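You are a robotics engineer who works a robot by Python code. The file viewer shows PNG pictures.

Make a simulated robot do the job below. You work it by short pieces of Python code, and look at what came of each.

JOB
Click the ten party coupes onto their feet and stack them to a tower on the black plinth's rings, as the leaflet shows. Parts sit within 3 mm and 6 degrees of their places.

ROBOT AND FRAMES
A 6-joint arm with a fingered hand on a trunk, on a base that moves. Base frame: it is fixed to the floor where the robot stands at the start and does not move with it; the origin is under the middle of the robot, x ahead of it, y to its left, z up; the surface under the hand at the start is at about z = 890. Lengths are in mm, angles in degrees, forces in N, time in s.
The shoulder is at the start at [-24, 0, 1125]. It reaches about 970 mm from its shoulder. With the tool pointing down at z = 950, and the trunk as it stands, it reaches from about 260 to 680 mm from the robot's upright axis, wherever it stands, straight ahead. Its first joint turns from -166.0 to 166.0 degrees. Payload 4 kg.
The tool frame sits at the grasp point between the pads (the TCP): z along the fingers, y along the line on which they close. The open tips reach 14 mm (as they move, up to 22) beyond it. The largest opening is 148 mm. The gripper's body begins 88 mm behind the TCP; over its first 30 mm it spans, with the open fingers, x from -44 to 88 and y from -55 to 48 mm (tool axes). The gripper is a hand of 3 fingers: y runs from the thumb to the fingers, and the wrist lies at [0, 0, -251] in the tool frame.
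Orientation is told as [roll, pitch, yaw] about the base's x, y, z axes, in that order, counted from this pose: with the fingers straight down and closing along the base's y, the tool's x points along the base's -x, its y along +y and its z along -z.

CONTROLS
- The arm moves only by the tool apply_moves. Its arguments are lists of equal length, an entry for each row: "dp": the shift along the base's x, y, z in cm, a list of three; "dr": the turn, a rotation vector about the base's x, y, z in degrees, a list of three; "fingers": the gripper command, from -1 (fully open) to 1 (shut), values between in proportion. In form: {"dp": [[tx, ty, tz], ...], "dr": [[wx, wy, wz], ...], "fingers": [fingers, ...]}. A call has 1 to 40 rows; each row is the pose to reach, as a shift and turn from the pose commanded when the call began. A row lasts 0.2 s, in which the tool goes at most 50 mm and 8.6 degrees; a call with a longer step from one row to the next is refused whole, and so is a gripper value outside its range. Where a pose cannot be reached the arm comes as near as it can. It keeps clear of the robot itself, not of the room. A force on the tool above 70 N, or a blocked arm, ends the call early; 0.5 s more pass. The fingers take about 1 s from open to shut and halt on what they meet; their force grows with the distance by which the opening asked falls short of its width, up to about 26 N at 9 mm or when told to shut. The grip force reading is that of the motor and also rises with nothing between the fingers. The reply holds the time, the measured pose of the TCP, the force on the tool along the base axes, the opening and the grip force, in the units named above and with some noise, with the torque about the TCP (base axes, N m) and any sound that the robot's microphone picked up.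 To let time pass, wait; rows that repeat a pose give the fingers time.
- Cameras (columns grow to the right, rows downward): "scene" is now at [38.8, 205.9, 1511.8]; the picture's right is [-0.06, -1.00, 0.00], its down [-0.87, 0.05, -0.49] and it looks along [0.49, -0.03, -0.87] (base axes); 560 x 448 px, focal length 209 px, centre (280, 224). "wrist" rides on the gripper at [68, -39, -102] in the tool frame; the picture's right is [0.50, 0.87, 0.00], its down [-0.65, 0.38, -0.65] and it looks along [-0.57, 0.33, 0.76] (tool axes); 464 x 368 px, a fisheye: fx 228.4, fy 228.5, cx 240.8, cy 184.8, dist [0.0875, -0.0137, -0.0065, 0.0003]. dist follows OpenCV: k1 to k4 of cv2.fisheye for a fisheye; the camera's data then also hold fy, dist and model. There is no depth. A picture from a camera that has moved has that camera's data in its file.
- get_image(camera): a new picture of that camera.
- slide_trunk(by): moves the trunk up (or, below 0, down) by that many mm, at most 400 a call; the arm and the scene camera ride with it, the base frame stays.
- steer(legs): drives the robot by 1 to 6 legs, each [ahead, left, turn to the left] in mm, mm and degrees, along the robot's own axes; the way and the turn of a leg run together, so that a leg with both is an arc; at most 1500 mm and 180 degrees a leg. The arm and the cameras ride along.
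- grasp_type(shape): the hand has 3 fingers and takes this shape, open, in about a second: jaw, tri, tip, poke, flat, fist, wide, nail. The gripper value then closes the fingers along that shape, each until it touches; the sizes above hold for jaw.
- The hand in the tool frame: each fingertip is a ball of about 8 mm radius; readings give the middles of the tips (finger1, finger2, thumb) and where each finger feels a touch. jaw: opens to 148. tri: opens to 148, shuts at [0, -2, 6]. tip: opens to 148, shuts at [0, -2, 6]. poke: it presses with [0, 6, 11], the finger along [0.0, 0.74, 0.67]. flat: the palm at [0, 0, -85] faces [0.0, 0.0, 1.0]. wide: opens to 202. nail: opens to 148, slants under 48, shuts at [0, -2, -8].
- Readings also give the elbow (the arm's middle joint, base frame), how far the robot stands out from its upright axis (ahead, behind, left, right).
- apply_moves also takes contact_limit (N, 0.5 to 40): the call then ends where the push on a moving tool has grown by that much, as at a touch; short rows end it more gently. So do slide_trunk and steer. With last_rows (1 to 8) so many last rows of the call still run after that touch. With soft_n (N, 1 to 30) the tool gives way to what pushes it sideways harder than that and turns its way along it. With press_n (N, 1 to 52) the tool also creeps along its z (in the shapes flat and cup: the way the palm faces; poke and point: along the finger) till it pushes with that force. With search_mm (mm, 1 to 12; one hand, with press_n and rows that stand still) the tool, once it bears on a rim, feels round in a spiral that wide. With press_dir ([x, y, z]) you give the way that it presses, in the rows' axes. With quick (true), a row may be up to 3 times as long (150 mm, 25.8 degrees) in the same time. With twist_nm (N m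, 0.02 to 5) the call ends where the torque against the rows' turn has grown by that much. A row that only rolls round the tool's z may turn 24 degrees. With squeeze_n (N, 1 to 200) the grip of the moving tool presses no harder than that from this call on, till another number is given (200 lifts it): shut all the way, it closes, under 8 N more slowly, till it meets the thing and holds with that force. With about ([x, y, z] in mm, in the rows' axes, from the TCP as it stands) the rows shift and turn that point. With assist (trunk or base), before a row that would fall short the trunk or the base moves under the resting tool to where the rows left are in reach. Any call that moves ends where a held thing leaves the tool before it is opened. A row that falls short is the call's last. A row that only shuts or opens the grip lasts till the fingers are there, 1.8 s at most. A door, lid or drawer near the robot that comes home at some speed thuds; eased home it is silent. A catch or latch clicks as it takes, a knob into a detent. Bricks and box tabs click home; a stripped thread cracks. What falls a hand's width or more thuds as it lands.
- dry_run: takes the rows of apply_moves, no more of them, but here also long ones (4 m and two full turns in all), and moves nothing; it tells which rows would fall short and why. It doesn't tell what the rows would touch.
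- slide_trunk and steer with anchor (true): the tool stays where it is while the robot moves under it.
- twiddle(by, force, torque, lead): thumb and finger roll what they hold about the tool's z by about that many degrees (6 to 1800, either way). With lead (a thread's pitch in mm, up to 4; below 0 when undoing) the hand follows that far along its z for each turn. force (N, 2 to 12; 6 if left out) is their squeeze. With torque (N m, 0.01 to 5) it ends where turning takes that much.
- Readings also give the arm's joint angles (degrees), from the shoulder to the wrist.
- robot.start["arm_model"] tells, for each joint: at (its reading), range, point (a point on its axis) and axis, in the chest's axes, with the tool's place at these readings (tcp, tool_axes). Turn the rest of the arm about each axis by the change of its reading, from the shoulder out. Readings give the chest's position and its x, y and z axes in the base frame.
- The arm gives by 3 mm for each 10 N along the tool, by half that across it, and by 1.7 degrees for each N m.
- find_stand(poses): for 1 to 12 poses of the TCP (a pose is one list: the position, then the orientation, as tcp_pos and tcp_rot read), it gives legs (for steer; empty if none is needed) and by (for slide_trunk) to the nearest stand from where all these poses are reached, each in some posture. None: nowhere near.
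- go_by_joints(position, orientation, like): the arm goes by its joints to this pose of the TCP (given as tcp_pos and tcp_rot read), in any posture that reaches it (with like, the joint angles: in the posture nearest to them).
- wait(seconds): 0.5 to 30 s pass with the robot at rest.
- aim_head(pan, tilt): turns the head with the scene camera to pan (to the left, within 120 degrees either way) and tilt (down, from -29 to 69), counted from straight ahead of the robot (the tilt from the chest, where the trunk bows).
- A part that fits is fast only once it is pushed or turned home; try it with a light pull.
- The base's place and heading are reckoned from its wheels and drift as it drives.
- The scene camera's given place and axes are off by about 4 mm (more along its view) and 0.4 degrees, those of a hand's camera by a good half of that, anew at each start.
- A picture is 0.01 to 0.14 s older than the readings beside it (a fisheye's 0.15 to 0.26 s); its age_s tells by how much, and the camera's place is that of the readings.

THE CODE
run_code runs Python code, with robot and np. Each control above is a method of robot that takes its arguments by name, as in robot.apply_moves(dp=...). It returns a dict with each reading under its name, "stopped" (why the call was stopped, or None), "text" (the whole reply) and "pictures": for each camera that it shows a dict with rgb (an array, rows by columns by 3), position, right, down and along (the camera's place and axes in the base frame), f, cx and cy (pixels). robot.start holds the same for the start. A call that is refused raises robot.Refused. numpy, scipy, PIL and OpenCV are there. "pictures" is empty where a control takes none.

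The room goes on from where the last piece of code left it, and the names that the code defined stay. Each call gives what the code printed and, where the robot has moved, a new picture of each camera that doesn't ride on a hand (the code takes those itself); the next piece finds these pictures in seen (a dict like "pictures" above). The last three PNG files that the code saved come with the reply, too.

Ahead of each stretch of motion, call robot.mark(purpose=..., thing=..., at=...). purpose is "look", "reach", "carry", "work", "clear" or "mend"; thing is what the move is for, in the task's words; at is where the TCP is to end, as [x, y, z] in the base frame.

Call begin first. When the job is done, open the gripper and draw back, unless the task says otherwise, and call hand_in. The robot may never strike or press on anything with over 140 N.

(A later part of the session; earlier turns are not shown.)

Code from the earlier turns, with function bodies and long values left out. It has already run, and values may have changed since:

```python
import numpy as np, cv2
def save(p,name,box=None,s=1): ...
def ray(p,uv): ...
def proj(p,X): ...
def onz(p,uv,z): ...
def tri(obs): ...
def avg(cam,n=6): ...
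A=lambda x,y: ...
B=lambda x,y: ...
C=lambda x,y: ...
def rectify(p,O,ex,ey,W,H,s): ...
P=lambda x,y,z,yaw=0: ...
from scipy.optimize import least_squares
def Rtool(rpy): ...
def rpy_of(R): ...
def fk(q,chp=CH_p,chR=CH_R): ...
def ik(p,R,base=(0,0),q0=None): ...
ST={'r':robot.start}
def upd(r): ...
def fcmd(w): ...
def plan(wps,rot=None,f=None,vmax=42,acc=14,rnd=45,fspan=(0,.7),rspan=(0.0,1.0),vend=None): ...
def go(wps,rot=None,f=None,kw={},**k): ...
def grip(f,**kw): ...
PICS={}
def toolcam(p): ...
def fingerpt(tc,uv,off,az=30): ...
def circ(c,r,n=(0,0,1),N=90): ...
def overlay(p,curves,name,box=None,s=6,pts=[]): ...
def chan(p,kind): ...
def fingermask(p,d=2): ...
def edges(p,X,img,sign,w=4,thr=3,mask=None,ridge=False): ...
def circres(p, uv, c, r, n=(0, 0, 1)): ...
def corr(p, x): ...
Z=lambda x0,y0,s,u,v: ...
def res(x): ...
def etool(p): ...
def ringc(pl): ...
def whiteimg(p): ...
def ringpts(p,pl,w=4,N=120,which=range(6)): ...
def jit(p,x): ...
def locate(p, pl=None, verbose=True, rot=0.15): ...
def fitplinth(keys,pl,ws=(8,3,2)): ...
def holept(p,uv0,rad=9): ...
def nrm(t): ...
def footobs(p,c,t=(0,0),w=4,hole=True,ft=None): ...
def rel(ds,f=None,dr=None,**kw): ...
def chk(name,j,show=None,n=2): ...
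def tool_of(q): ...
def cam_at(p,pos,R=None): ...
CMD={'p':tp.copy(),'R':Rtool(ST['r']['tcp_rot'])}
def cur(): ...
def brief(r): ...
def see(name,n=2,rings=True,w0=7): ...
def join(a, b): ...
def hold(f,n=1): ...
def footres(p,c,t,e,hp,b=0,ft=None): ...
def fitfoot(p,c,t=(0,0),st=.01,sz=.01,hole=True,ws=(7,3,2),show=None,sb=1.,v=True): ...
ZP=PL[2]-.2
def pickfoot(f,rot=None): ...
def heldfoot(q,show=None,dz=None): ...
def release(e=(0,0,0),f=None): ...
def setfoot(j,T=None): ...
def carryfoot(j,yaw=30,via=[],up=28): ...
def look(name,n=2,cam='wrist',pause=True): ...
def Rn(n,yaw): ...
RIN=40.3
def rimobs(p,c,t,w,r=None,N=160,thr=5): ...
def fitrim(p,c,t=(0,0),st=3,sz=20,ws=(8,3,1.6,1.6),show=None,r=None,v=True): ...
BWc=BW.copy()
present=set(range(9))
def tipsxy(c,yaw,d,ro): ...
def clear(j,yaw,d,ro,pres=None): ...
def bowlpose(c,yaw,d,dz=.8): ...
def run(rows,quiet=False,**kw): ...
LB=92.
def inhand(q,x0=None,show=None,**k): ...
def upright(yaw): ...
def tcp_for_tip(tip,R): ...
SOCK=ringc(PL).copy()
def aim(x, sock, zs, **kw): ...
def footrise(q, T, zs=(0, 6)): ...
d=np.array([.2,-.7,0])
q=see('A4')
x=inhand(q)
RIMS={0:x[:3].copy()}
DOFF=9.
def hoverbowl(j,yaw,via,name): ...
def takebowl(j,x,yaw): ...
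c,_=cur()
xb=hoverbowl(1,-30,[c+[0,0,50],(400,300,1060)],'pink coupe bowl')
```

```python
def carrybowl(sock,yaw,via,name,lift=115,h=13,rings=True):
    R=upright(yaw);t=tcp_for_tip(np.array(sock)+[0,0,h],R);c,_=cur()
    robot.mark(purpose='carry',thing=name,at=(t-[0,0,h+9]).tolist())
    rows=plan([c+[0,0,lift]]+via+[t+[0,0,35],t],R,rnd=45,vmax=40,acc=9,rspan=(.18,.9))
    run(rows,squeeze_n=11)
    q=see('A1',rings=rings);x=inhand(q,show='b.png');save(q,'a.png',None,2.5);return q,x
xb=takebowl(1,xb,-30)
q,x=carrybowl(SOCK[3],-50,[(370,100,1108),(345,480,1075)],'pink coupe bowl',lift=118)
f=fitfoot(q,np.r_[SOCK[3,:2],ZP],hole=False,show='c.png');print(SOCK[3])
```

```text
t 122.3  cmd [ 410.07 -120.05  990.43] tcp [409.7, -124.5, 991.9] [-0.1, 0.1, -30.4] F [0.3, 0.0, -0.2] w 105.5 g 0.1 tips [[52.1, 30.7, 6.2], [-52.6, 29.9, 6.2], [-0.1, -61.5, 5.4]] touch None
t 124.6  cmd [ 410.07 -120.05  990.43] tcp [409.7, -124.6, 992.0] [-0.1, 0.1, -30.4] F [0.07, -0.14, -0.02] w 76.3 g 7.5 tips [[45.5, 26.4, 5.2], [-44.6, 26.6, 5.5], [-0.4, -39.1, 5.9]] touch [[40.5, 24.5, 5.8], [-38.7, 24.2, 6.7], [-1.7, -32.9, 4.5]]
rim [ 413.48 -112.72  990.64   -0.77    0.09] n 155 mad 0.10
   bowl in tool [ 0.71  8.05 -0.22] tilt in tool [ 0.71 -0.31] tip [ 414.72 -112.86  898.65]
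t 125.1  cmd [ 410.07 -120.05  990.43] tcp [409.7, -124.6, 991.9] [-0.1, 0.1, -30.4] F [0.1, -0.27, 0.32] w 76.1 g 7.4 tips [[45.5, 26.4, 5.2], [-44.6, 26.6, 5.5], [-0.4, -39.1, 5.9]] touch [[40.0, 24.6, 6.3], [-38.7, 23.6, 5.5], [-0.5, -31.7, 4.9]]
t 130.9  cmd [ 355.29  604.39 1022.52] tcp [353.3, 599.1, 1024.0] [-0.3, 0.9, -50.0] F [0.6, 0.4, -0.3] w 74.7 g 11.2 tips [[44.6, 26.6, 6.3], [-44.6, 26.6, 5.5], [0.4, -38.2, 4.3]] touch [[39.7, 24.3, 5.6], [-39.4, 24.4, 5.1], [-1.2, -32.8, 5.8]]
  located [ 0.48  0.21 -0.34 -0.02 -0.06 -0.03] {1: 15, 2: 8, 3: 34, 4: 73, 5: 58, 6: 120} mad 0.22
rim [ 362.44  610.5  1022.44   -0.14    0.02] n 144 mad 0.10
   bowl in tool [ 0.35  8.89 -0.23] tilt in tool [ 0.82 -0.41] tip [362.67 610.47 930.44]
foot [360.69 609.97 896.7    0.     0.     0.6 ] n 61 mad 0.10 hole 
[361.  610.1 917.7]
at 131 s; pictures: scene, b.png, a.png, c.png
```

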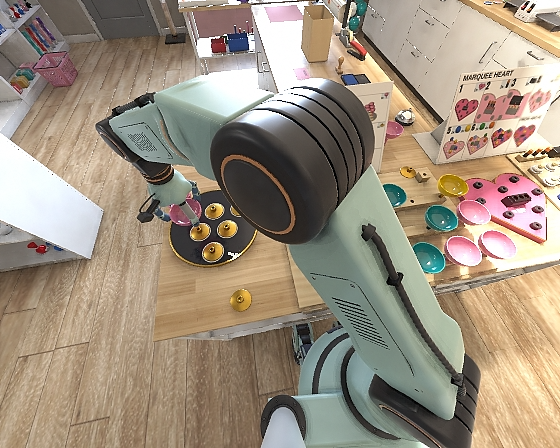

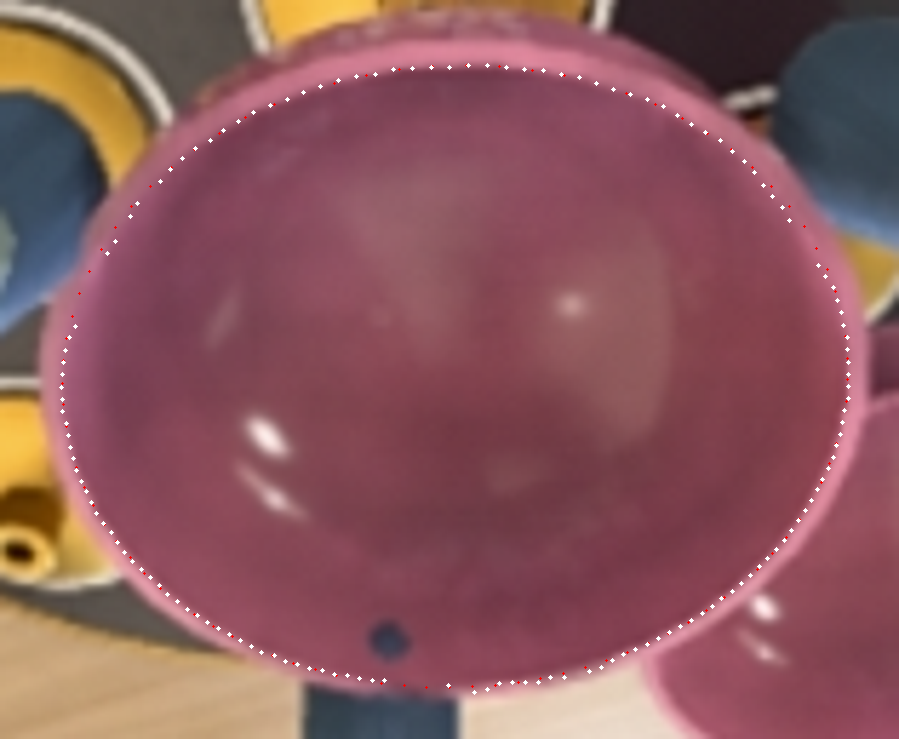

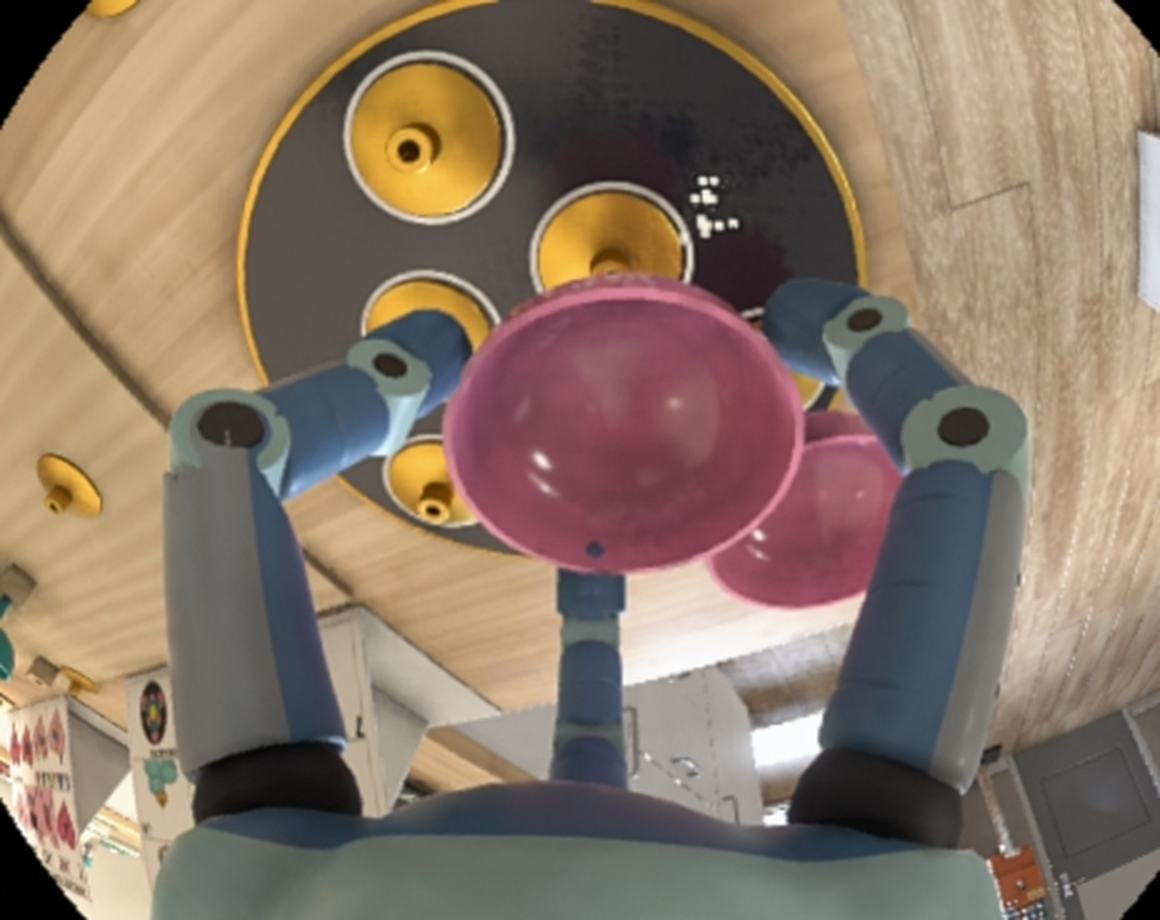

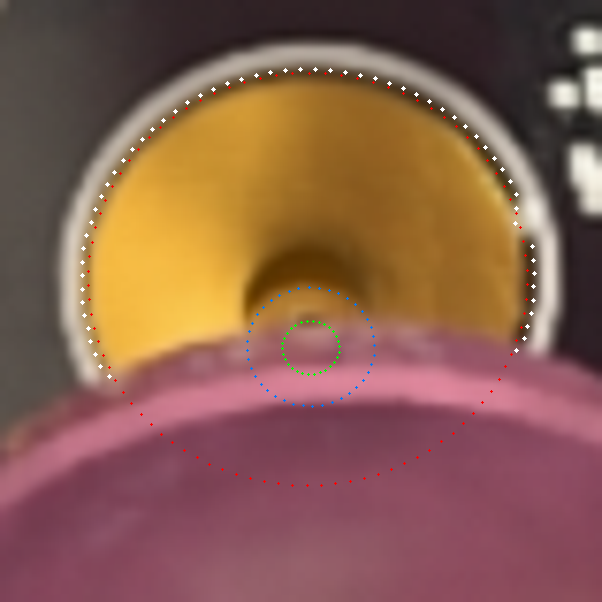

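```python
def insert(x,f,name,rings=True):
    sk=np.r_[f[:2],f[2]+21]
    robot.mark(purpose='work',thing=name,at=tcp_for_tip(sk-[0,0,9],CMD['R']).tolist())
    r=aim(x,sk,[8,4,1,-1,-3,-5,-7,-9,-11],contact_limit=3);snap='snap' in r['text']
    q=see('A2',rings=rings);x=inhand(q);f2=fitfoot(q,f[:3],hole=False,ws=(4,2.5,2))
    depth=sk[2]-(x[2]-LB);print('snap',snap,'depth %.1f'%depth)
    save(q,'a.png',(130,20,340,240),4)
    return snap,depth,q,x,f2
def pullset(f2,T,name,rings=True):
    rel([[0,0,2.5],[0,0,5]])
    q=see('A3',rings=rings);x=inhand(q);o=footrise(q,f2[:3],(0,5));save(q,'b.png',(130,20,340,240),4)
    came=np.linalg.norm(o[1])<np.linalg.norm(o[0]);print('came along',came)
    return came,f2[:2]+o[1],x
def setdown(pos,x,T,name,rings=True,w=102):
    n=nrm(x[3:]);est=(pos+(x[:3]-104*n)[:2])/2
    d=np.r_[T[:2]-est,0];print('shift',d)
    if np.linalg.norm(d)>2.5: raise Exception('big shift')
    rel([d+[0,0,-2.5],d+[0,0,-4.3],d+[0,0,-5.3]],squeeze_n=6,contact_limit=2.5)
    robot.mark(purpose='clear',thing=name,at=(CMD['p']+[0,0,50]).tolist())
    run(hold(fcmd(w)))
    q=see('A4',rings=rings);x=inhand(q);f=fitfoot(q,np.array(T),hole=False,ws=(4,2.5,2));print('OFF rim',x[:2]-T[:2],'foot',f[:2]-T[:2]);save(q,'c.png',None,2.5);return q,x
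def finish(j,x,f,name='pink coupe'):
    snap,depth,q,x,f2=insert(x,f,name)
    if not(snap and depth>7.5): raise Exception('not home')
    T=np.r_[SOCK[j,:2],ZP];came,pos,x=pullset(f2,T,name)
    if not came: raise Exception('foot stayed')
    q,x=setdown(pos,x,T,name);RIMS[j]=x[:3].copy()
    for k in RIMS:
        if k!=j:
            y=fitrim(q,RIMS[k],st=.3,sz=.5,ws=(4,2,1.6),v=False)
            if y is not None: print('neighbour',k+1,y[:2]-SOCK[k,:2],y[2:])
    return q
q=finish(3,x,f)
```

```text
t 134.1 STOP stopped in row 9: the force on the tool changed by as much as was aske cmd [ 354.11  603.99 1000.56] tcp [353.0, 599.0, 1002.1] [-0.3, 0.9, -50.0] F [-0.4, 0.6, -1.2] w 74.4 g 10.4 tips [[44.7, 26.7, 5.4], [-45.2, 25.6, 6.1], [0.4, -38.2, 4.3]] touch [[40.0, 26.0, 6.2], [-40.2, 23.8, 6.0], [-1.3, -32.1, 4.6]]
   !! heard: snap
  located [ 0.12  0.48 -1.09 -0.17 -0.06  0.01] {1: 21, 3: 56, 4: 63, 5: 51, 6: 120} mad 0.20
rim [ 361.04  610.22 1000.01   -0.02    0.12] n 142 mad 0.10
   bowl in tool [ 0.31  9.01 -0.43] tilt in tool [ 0.92 -0.34] tip [361.07 610.02 908.01]
foot [361.38 609.99 896.7    0.     0.     0.65] n 51 mad 0.11 hole 
snap True depth 9.7
t 135.3  cmd [ 354.34  604.19 1004.64] tcp [352.5, 599.0, 1004.5] [-0.3, 0.7, -50.0] F [-0.3, -1.4, 0.1] w 74.4 g 11.1 tips [[44.7, 26.7, 5.4], [-45.2, 25.6, 6.1], [0.4, -38.2, 4.3]] touch [[40.3, 26.3, 6.3], [-39.6, 24.3, 6.1], [-1.6, -32.0, 5.7]]
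  located [-0.42  0.47 -0.62 -0.23 -0.25  0.04] {1: 16, 3: 51, 4: 63, 5: 53, 6: 120} mad 0.20
rim [ 361.15  610.32 1004.78   -0.27    0.12] n 143 mad 0.10
   bowl in tool [ 0.27  9.05 -0.37] tilt in tool [ 1.09 -0.54] tip [361.59 610.13 912.78]
   foot if risen 0 offset [ 1.57 -0.32] swell 1.10
   foot if risen 5 offset [-0.39  0.27] swell 0.40
came along True
shift [-0.32 -0.08  0.  ]
t 136.9  cmd [354.07 604.22 999.17] tcp [351.8, 599.2, 1001.8] [-0.4, 0.8, -50.0] F [0.1, 0.7, -1.0] w 75.9 g 5.9 tips [[45.5, 27.0, 6.3], [-45.2, 25.6, 6.1], [0.4, -38.2, 4.3]] touch [[40.1, 26.2, 6.1], [-39.7, 23.4, 6.1], [-0.2, -32.1, 5.0]]
t 137.9  cmd [354.07 604.22 999.17] tcp [351.9, 599.1, 1001.8] [-0.4, 0.8, -50.0] F [-0.14, 0.11, -0.26] w 103.1 g 0.0 tips [[52.9, 30.7, 5.5], [-53.0, 30.7, 5.8], [-0.8, -58.6, 5.8]] touch None
  located [-0.65  0.44  0.32 -0.19 -0.11 -0.08] {1: 43, 3: 52, 4: 60, 5: 39, 6: 120} mad 0.22
rim [360.37 610.58 999.94   0.11   0.14] n 154 mad 0.10
   bowl in tool [ 0.5   9.3  -0.26] tilt in tool [ 0.85 -0.24] tip [360.19 610.36 907.94]
foot [360.87 610.16 896.7    0.    -0.     0.61] n 52 mad 0.09 hole 
OFF rim [-0.63  0.47] foot [-0.13  0.06]
neighbour 1 [1.71 0.69] [998.91  -0.22   0.64]
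at 138 s; pictures: scene, a.png, b.png, c.png
```

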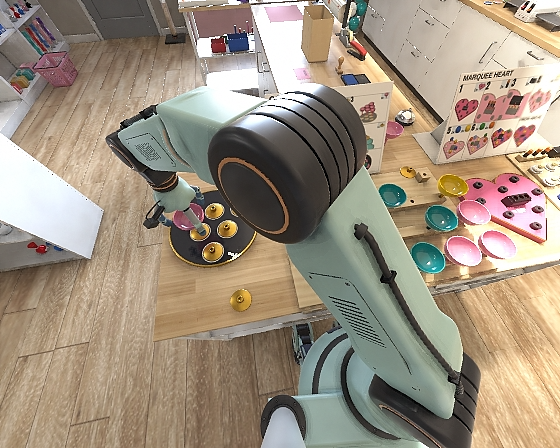

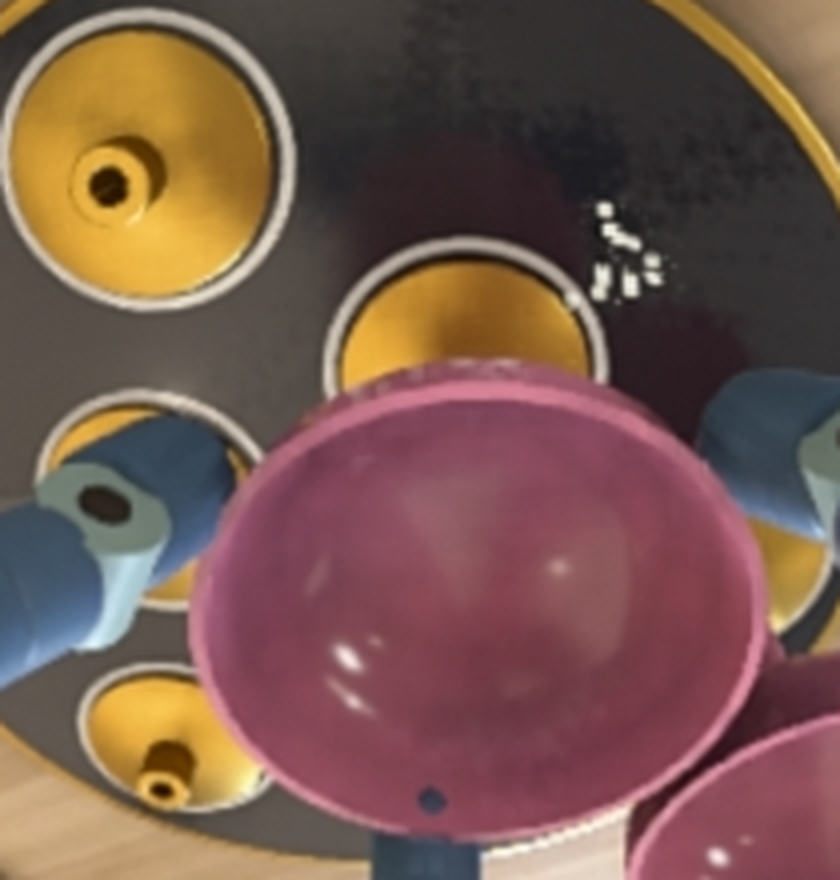

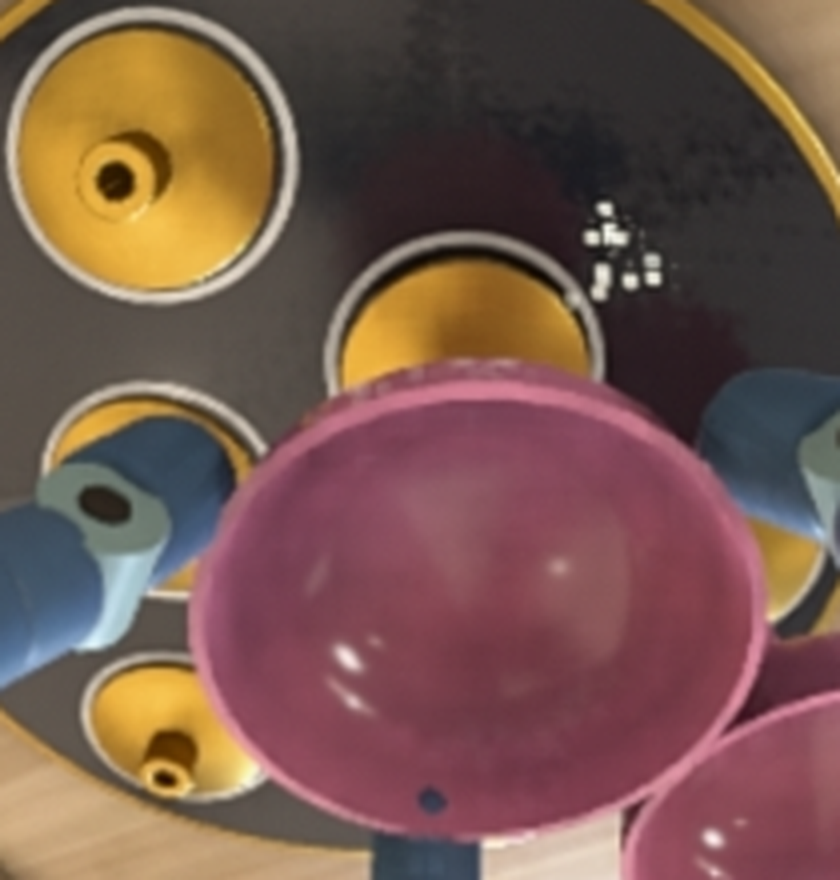

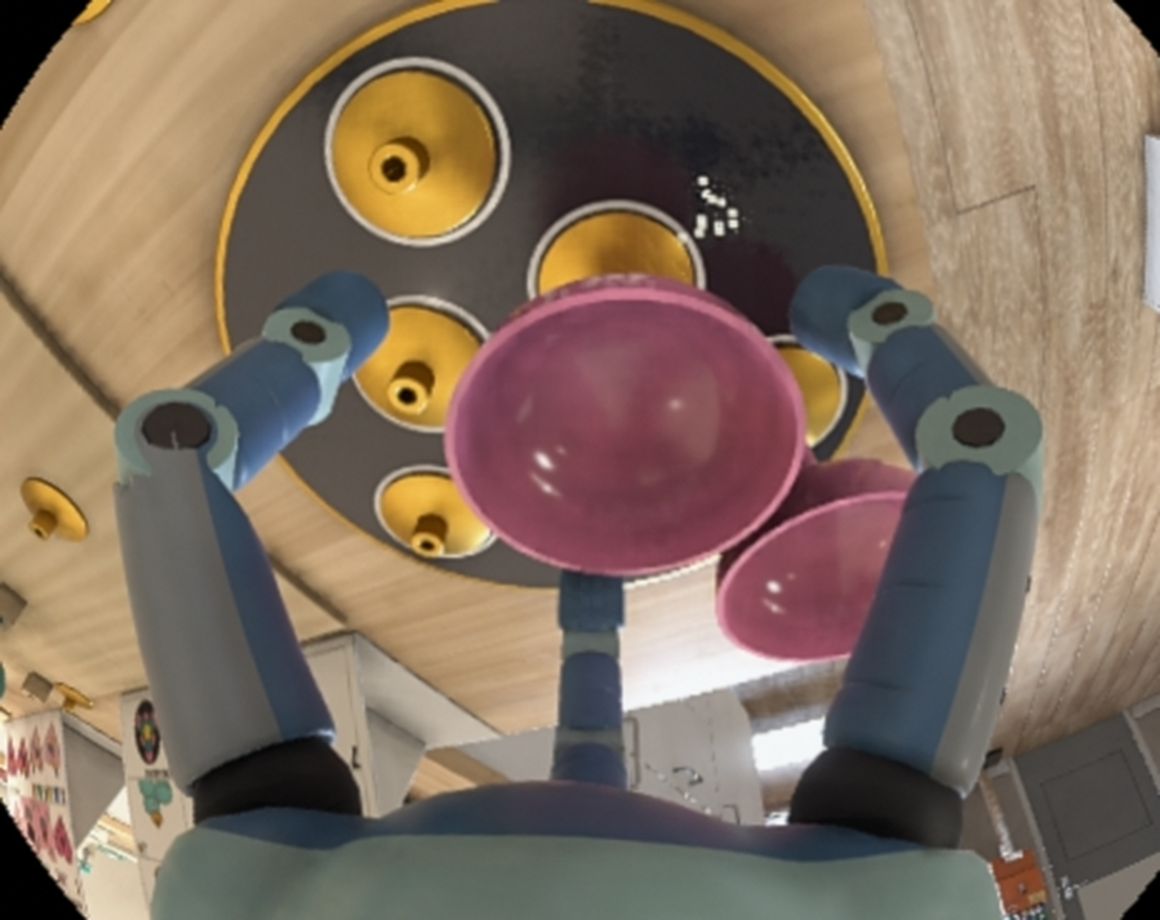

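```python
def rimfix(p,c,ws=(4,2,1.6),z=None):
    # rim at a known height and level: centre and swell only
    x=np.r_[c[:2],0.];z=c[2] if z is None else z
    for w in ws:
        e=rimobs(p,np.r_[x[:2],z],(0,0),w,RIN+x[2])
        if len(e)<25: return None
        s=least_squares(lambda x:np.r_[circres(p,e,np.r_[x[:2],z],RIN+x[2])/.25,x[2]/.1],x,loss='cauchy');x=s.x
    return np.r_[x[:2],z],x[2],len(e),np.median(abs(s.fun))*.25
print(rimfix(q,RIMS[0]),rimfix(q,RIMS[3]))
c,_=cur()
xb=hoverbowl(8,10,[c+[0,0,50],(330,300,1060),(290,-80,1050)],'pink coupe bowl')
```

```text
(array([ 435.06,  659.26, 1000.4 ]), np.float64(-0.0477191115473519), 72, np.float64(0.11123174355702473)) (array([360.35, 610.54, 999.94]), np.float64(-0.01921452674559289), 154, np.float64(0.10425478727988026))
t 143.9  cmd [ 220.69 -247.72 1018.5 ] tcp [220.6, -254.2, 1018.8] [0.0, 0.0, 9.9] F [0.3, 0.4, -0.2] w 105.8 g 0.0 tips [[52.8, 29.8, 5.4], [-52.7, 29.2, 6.6], [0.8, -61.3, 6.0]] touch None
rim [ 217.97 -242.48  990.94   -1.26   -1.3 ] n 38 mad 0.09
expected [ 219.13 -238.85  990.7 ]
at 144 s; pictures: scene, b.png, a.png
```

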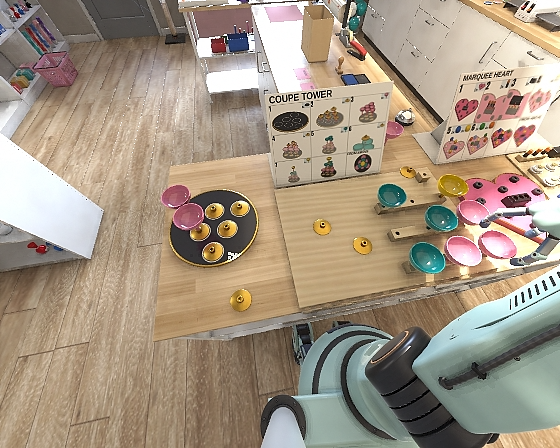

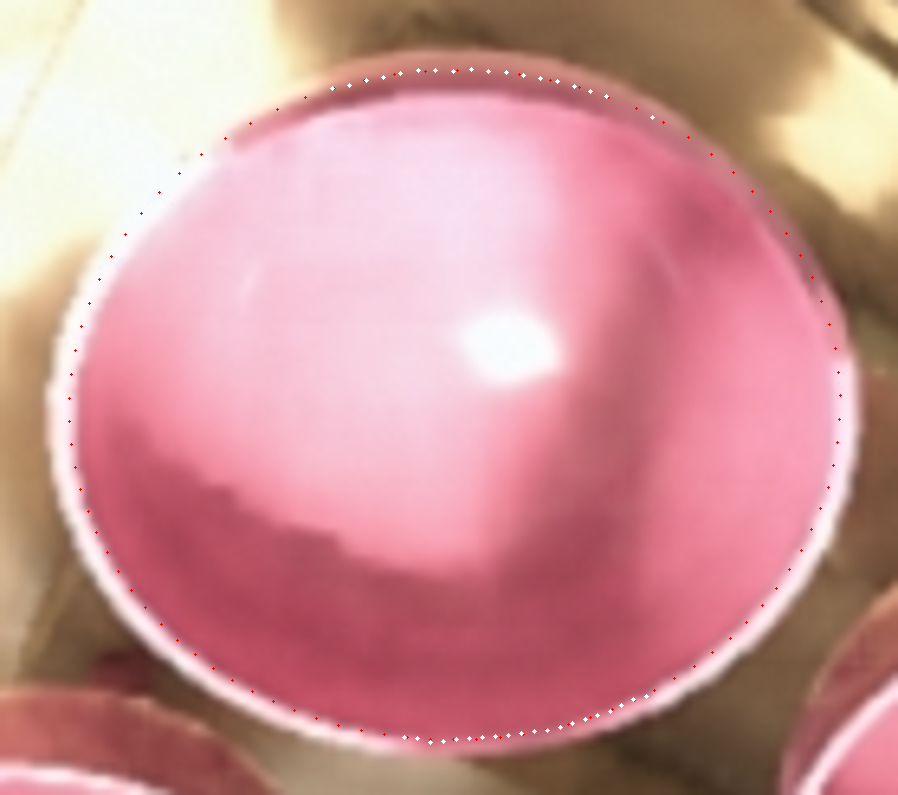

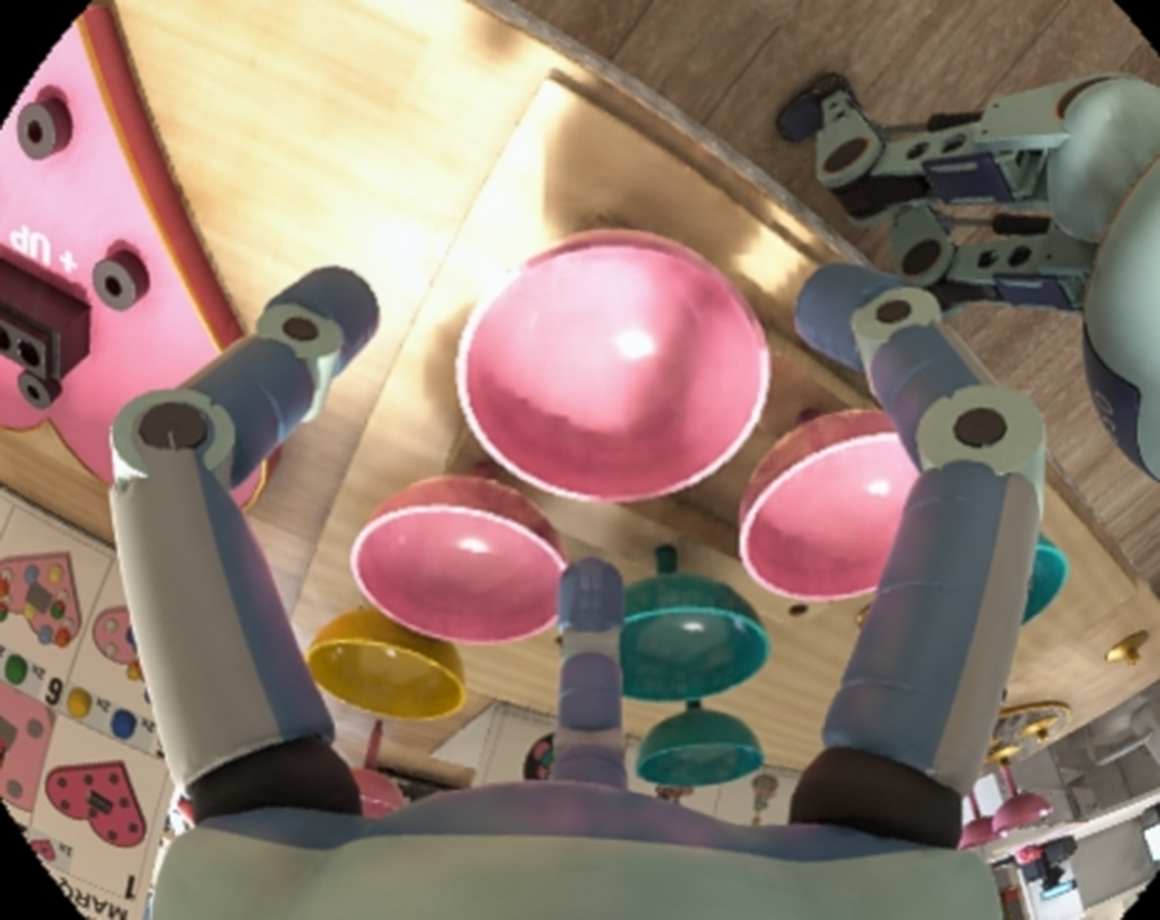

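```python
def sunfit(j,q):
    ST['nospec']=False;x=fitrim(q,BWc[j],st=.05,sz=.7,show='c.png',ws=(8,4,2.5,2));ST['nospec']=True;return x
def takebowl(j,x,yaw):
    t=bowlpose(x,yaw,DOFF);c,R=cur();rows=plan([t+[0,0,14],t],[0,0,yaw],None,vmax=15,acc=9,rnd=6)
    r=run(rows)
    if r.get('touch'): raise Exception('touched')
    r=grip(1,squeeze_n=7)
    T=np.array(r['fingertips']);s=least_squares(lambda c:np.linalg.norm(T[:,:2]-c[:2],axis=1)-c[2],[0,9,48]).x
    print('tips circle',s);assert r['gripper_force']>4 and abs(s[2]-48)<2.5
    ST['bo']=np.array([s[0],s[1],0.]);ST['bn']=np.array([0,0,-1.]);present.discard(j)
xb=sunfit(8,PICS['b8h_q'])
assert np.linalg.norm(xb[:2]-BWc[8,:2])<5
takebowl(8,xb,10)
q,x=carrybowl(SOCK[1],33,[(300,0,1110),(445,470,1075)],'pink coupe bowl',lift=120)
f=fitfoot(q,np.r_[SOCK[1,:2],ZP],hole=False,show='c.png');print(SOCK[1])
```

```text
rim [ 217.58 -242.01  991.13   -2.25   -0.02] n 128 mad 0.19
t 145.6  cmd [ 219.14 -250.88  991.93] tcp [217.2, -256.9, 991.3] [-0.1, 0.0, 9.9] F [0.2, 0.3, 0.3] w 105.8 g 0.1 tips [[52.8, 29.8, 5.4], [-52.7, 29.2, 6.6], [0.8, -61.3, 6.0]] touch None
t 150.8  cmd [ 219.14 -250.88  991.93] tcp [218.5, -256.0, 992.3] [-0.1, 0.0, 9.9] F [-0.07, 1.81, -0.31] w 82.7 g 7.3 tips [[43.6, 24.6, 6.1], [-44.4, 23.6, 6.0], [0.2, -48.6, 5.6]] touch [[37.9, 22.2, 6.1], [-39.6, 22.4, 5.8], None]
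tips circle [-0.14  1.07 49.67]
t 157.4  cmd [ 440.38  568.97 1022.7 ] tcp [439.0, 563.9, 1023.4] [-0.2, 0.4, 33.0] F [0.6, 0.3, 0.9] w 0.0 g 11.3 tips [[6.0, 3.2, 7.1], [-6.3, 3.8, 7.3], [-0.1, -7.3, 5.5]] touch None
  located [-2.17  1.   -0.46  0.02 -0.15  0.01] {1: 36, 2: 117, 3: 85, 4: 80, 5: 83, 6: 101} mad 0.17
rim [ 438.5   570.69 1014.39    0.62    5.19] n 16 mad 0.14
   bowl in tool [-0.4   0.56  7.98] tilt in tool [-3.34  4.01] tip [437.51 562.37 922.77]
foot [439.58 569.66 896.7    0.     0.     0.45] n 97 mad 0.13 hole 
[439.92 569.93 917.7 ]
at 158 s; pictures: scene, b.png, a.png, c.png
```

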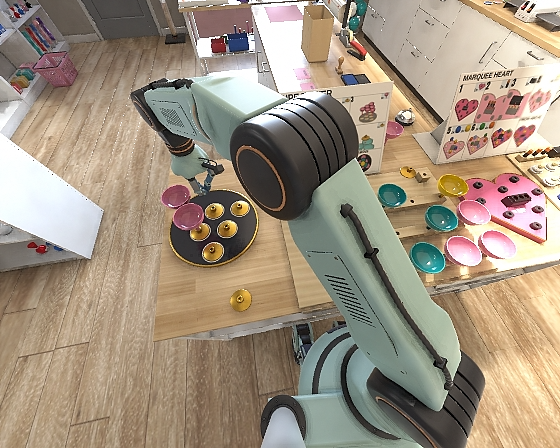

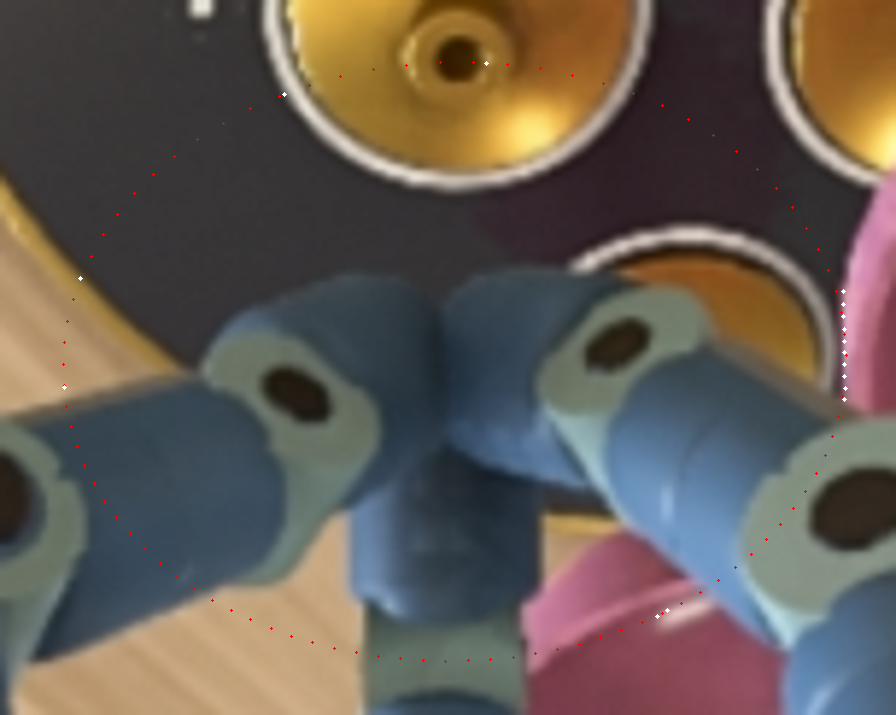

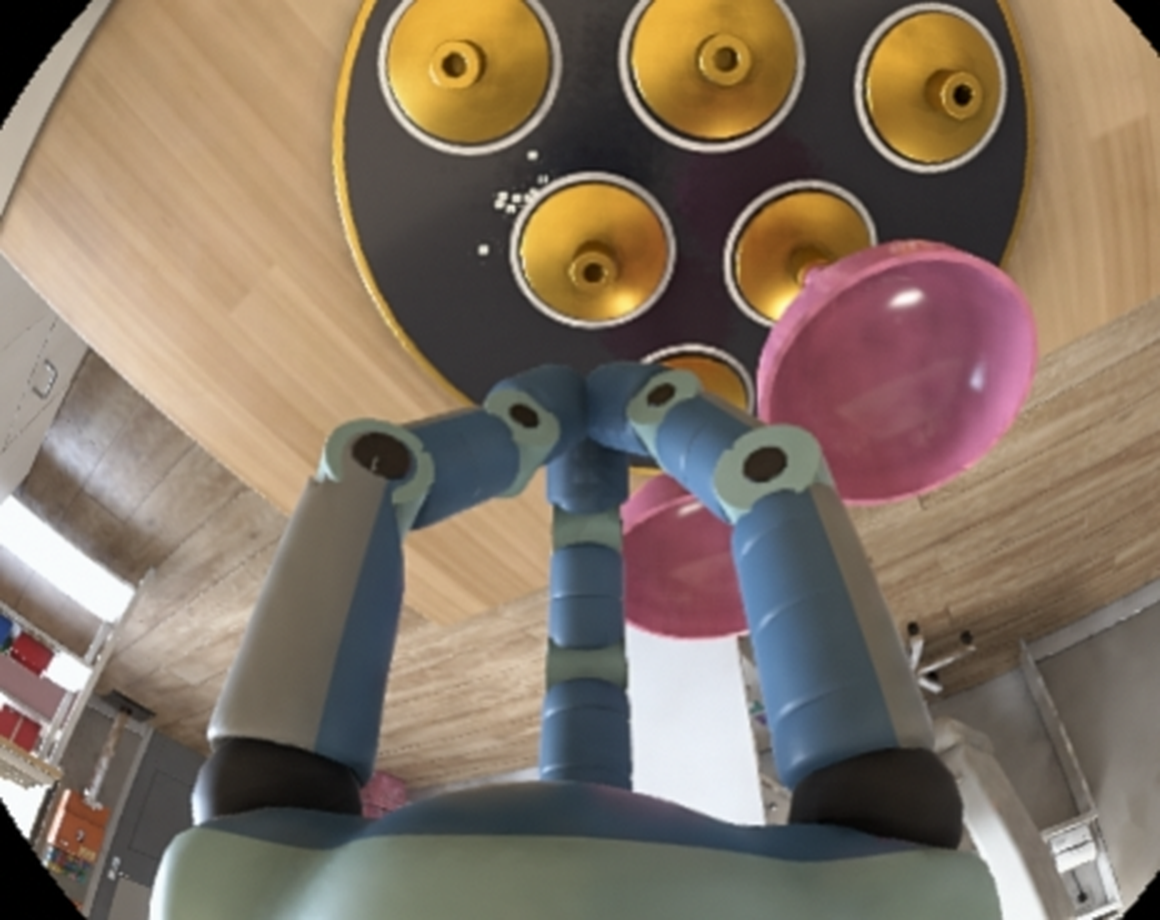

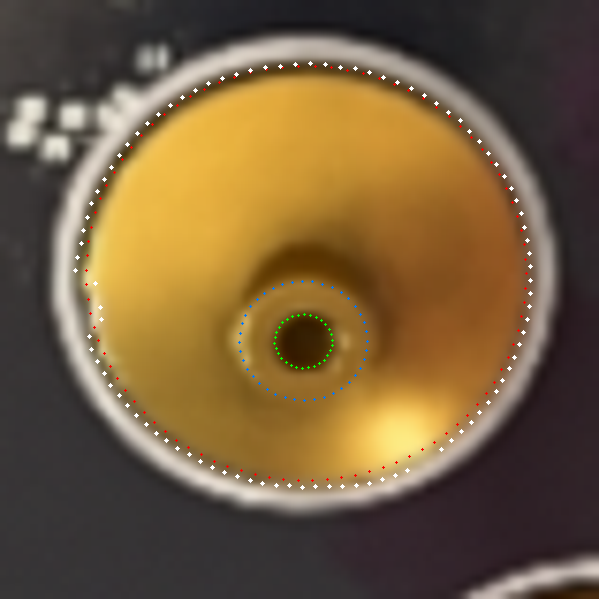

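```python
present.add(8)
def hoverbowl(j,yaw,via,name,purpose='reach',sun=False):
    t=bowlpose(BWc[j],yaw,DOFF);robot.mark(purpose=purpose,thing=name,at=t.tolist())
    go(via+[t+[0,0,50],t+[0,0,27]],[0,0,yaw],fcmd(107),rnd=40,rspan=(.1,.85),fspan=(.2,.6),kw=dict(squeeze_n=11))
    q=see(f'b{j}h',rings=False);ST['nospec']=not sun
    x=fitrim(q,BWc[j],show='b.png',sz=2);ST['nospec']=True;save(q,'a.png',None,2.5);print('expected',BWc[j]);return x
c,_=cur()
xb=hoverbowl(8,10,[c+[0,-25,30],(340,200,1060),(290,-80,1050)],'pink coupe bowl','mend',True)
q=PICS['b8h_q']
def sunrim(q,c,show='c.png'):
    # both edge polarities, level rim
    I=q['rgb'].astype(float);x=np.array(c[:3],float)
    for w in (8,4,2.5):
        e1,_=edges(q,circ(x,RIN,N=120),I[...,1],1,w=w,thr=12)
        s=least_squares(lambda y:np.r_[circres(q,e1,y,RIN)/.4,(y[2]-c[2])/.15],x,loss='cauchy');x=s.x
    X=circ(x,RIN);u=proj(q,X);lo_=u.min(0)-10;hi_=u.max(0)+10
    overlay(q,[X],show,(lo_[0],lo_[1],hi_[0],hi_[1]),6,pts=e1);print('sunrim',x,len(e1),np.median(abs(s.fun))*.4);return x
xs=sunrim(q,BWc[8])
```

```text
t 163.4  cmd [ 220.69 -247.72 1018.5 ] tcp [221.1, -254.7, 1021.3] [0.0, 0.1, 10.0] F [0.1, 0.0, -0.1] w 105.4 g 0.1 tips [[52.5, 30.7, 5.9], [-52.4, 30.0, 6.2], [-1.0, -61.9, 5.6]] touch None
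rim [ 217.   -241.73  989.79   -1.88   -2.02] n 109 mad 0.14
expected [ 219.13 -238.85  990.7 ]
sunrim [ 218.45 -240.24  989.42] 74 0.08702782272114891
at 164 s; pictures: scene, b.png, a.png, c.png
```

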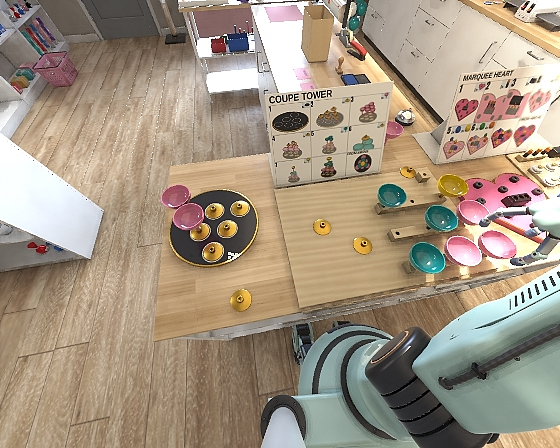

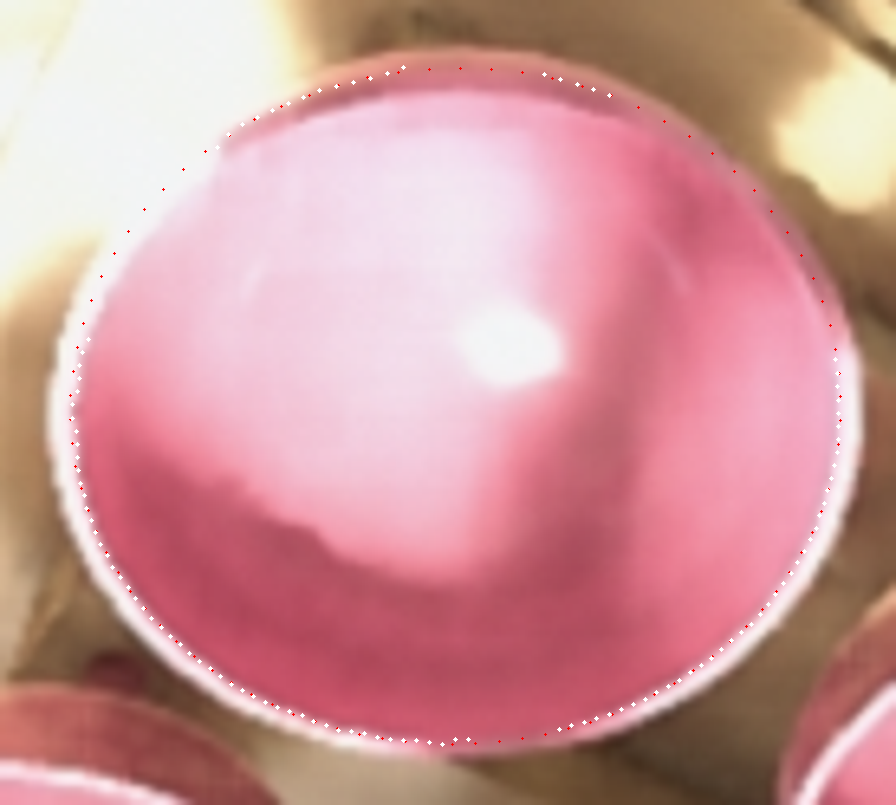

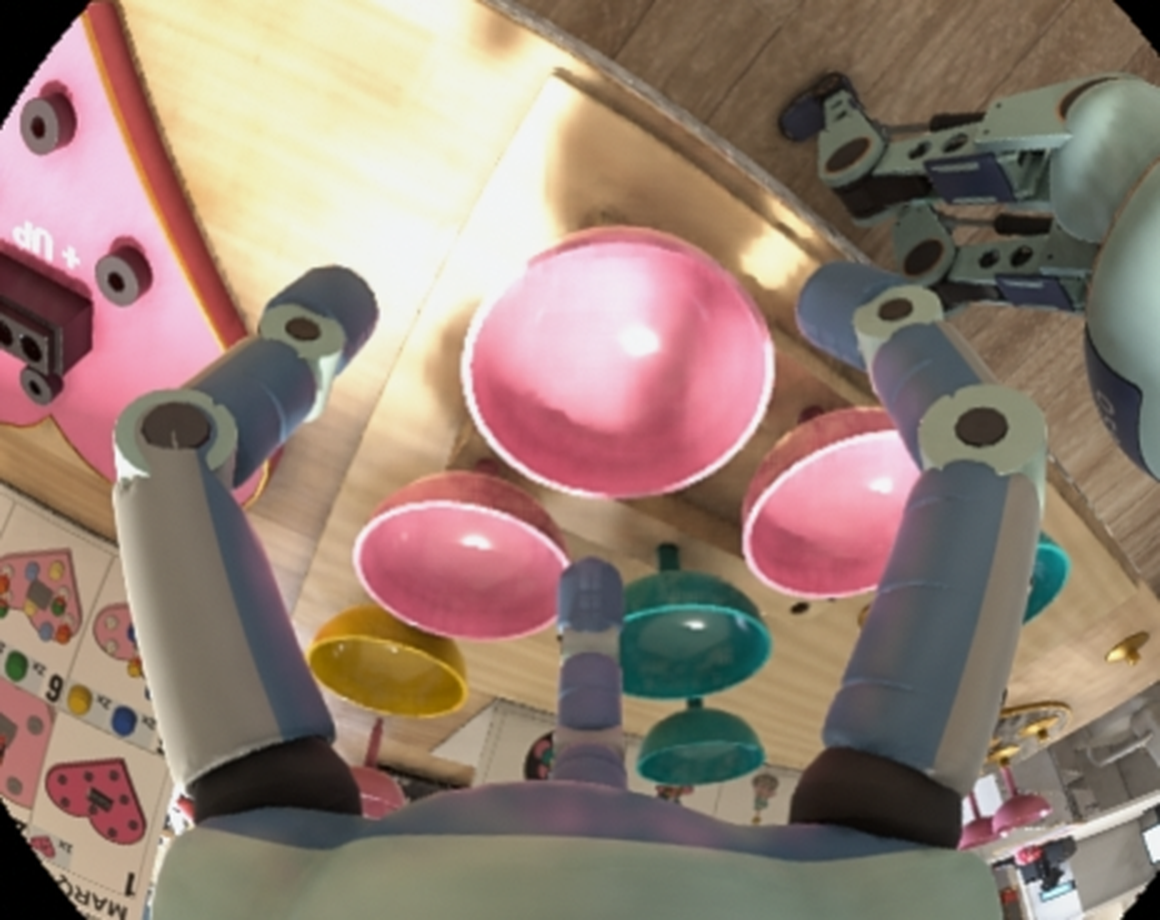

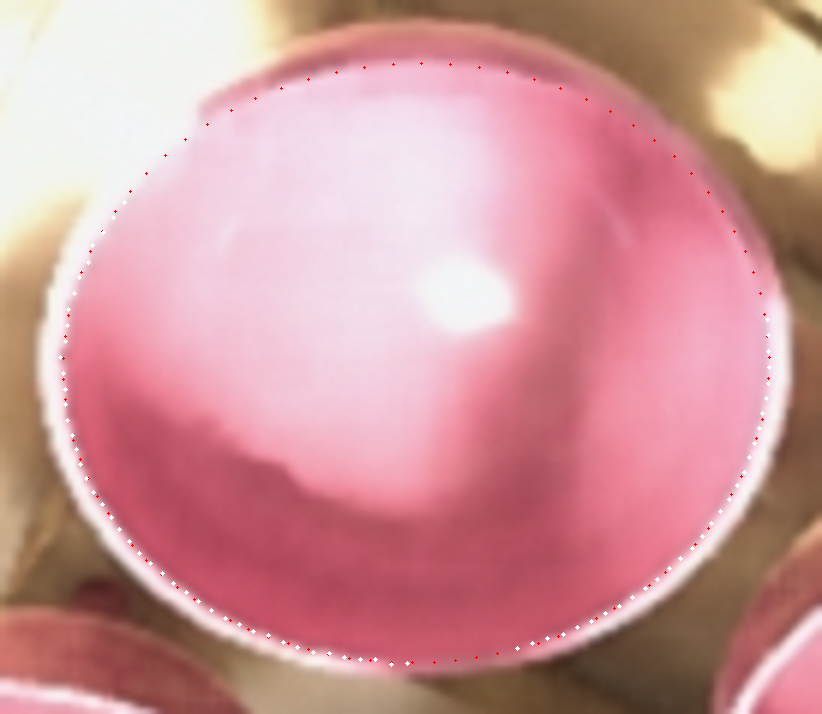

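```python
DOFF=10.
def gripinfo():
    r=ST['r'];T=np.array(r['fingertips']);s=least_squares(lambda c:np.linalg.norm(T[:,:2]-c[:2],axis=1)-c[2],[0,9,48]).x
    ok=r.get('touch') is not None and all(t is not None for t in r['touch']) and r['gripper_force']>4 and 46<s[2]<49.5
    print('tips circle',s,'ok',ok);return ok,s
def takebowl(j,x,yaw):
    t=bowlpose(x,yaw,DOFF);c,R=cur();rows=plan([t+[0,0,14],t],[0,0,yaw],None,vmax=15,acc=9,rnd=6)
    r=run(rows)
    if r.get('touch'): raise Exception('touched')
    ws=[100,94,88,82,76,70,64]
    r=rel([[0,0,0]]*(len(ws)+1),f=[fcmd(w) for w in ws]+[1.],squeeze_n=11)
    ok,s=gripinfo()
    if not ok: raise Exception('grip')
    ST['bo']=np.array([s[0],s[1],0.]);ST['bn']=np.array([0,0,-1.]);present.discard(j);return s
robot.mark(purpose='reach',thing='pink coupe bowl',at=bowlpose(xs,10,DOFF).tolist())
s=takebowl(8,xs,10)
q=see('g',rings=False);save(q,'a.png',None,2.5);gripinfo();brief(ST['r'])
```

```text
t 165.0  cmd [ 220.18 -250.08  990.22] tcp [220.1, -256.2, 992.1] [-0.1, 0.1, 10.0] F [0.5, -0.5, 0.0] w 105.4 g 0.0 tips [[52.5, 30.7, 5.9], [-52.4, 30.0, 6.2], [-1.0, -61.9, 5.6]] touch None
t 167.5  cmd [ 220.18 -250.08  990.22] tcp [220.0, -256.3, 992.2] [-0.1, 0.1, 10.0] F [-0.08, 0.3, -0.04] w 76.4 g 11.0 tips [[44.6, 23.4, 5.4], [-45.0, 23.9, 6.2], [0.6, -42.6, 6.0]] touch [[38.9, 22.3, 6.5], [-40.6, 23.1, 5.7], [-1.1, -36.2, 5.4]]
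tips circle [-0.3   5.67 48.28] ok True
tips circle [-0.3   5.67 48.28] ok True
t 168.0  cmd [ 220.18 -250.08  990.22] tcp [220.0, -256.2, 992.2] [-0.1, 0.1, 10.0] F [-0.1, 0.3, -0.44] w 76.4 g 11.1 tips [[44.6, 23.4, 5.4], [-45.0, 23.9, 6.2], [0.6, -42.6, 6.0]] touch [[39.3, 22.2, 5.9], [-40.6, 22.7, 6.4], [-0.3, -36.8, 4.9]]
at 168 s; pictures: scene, a.png
```

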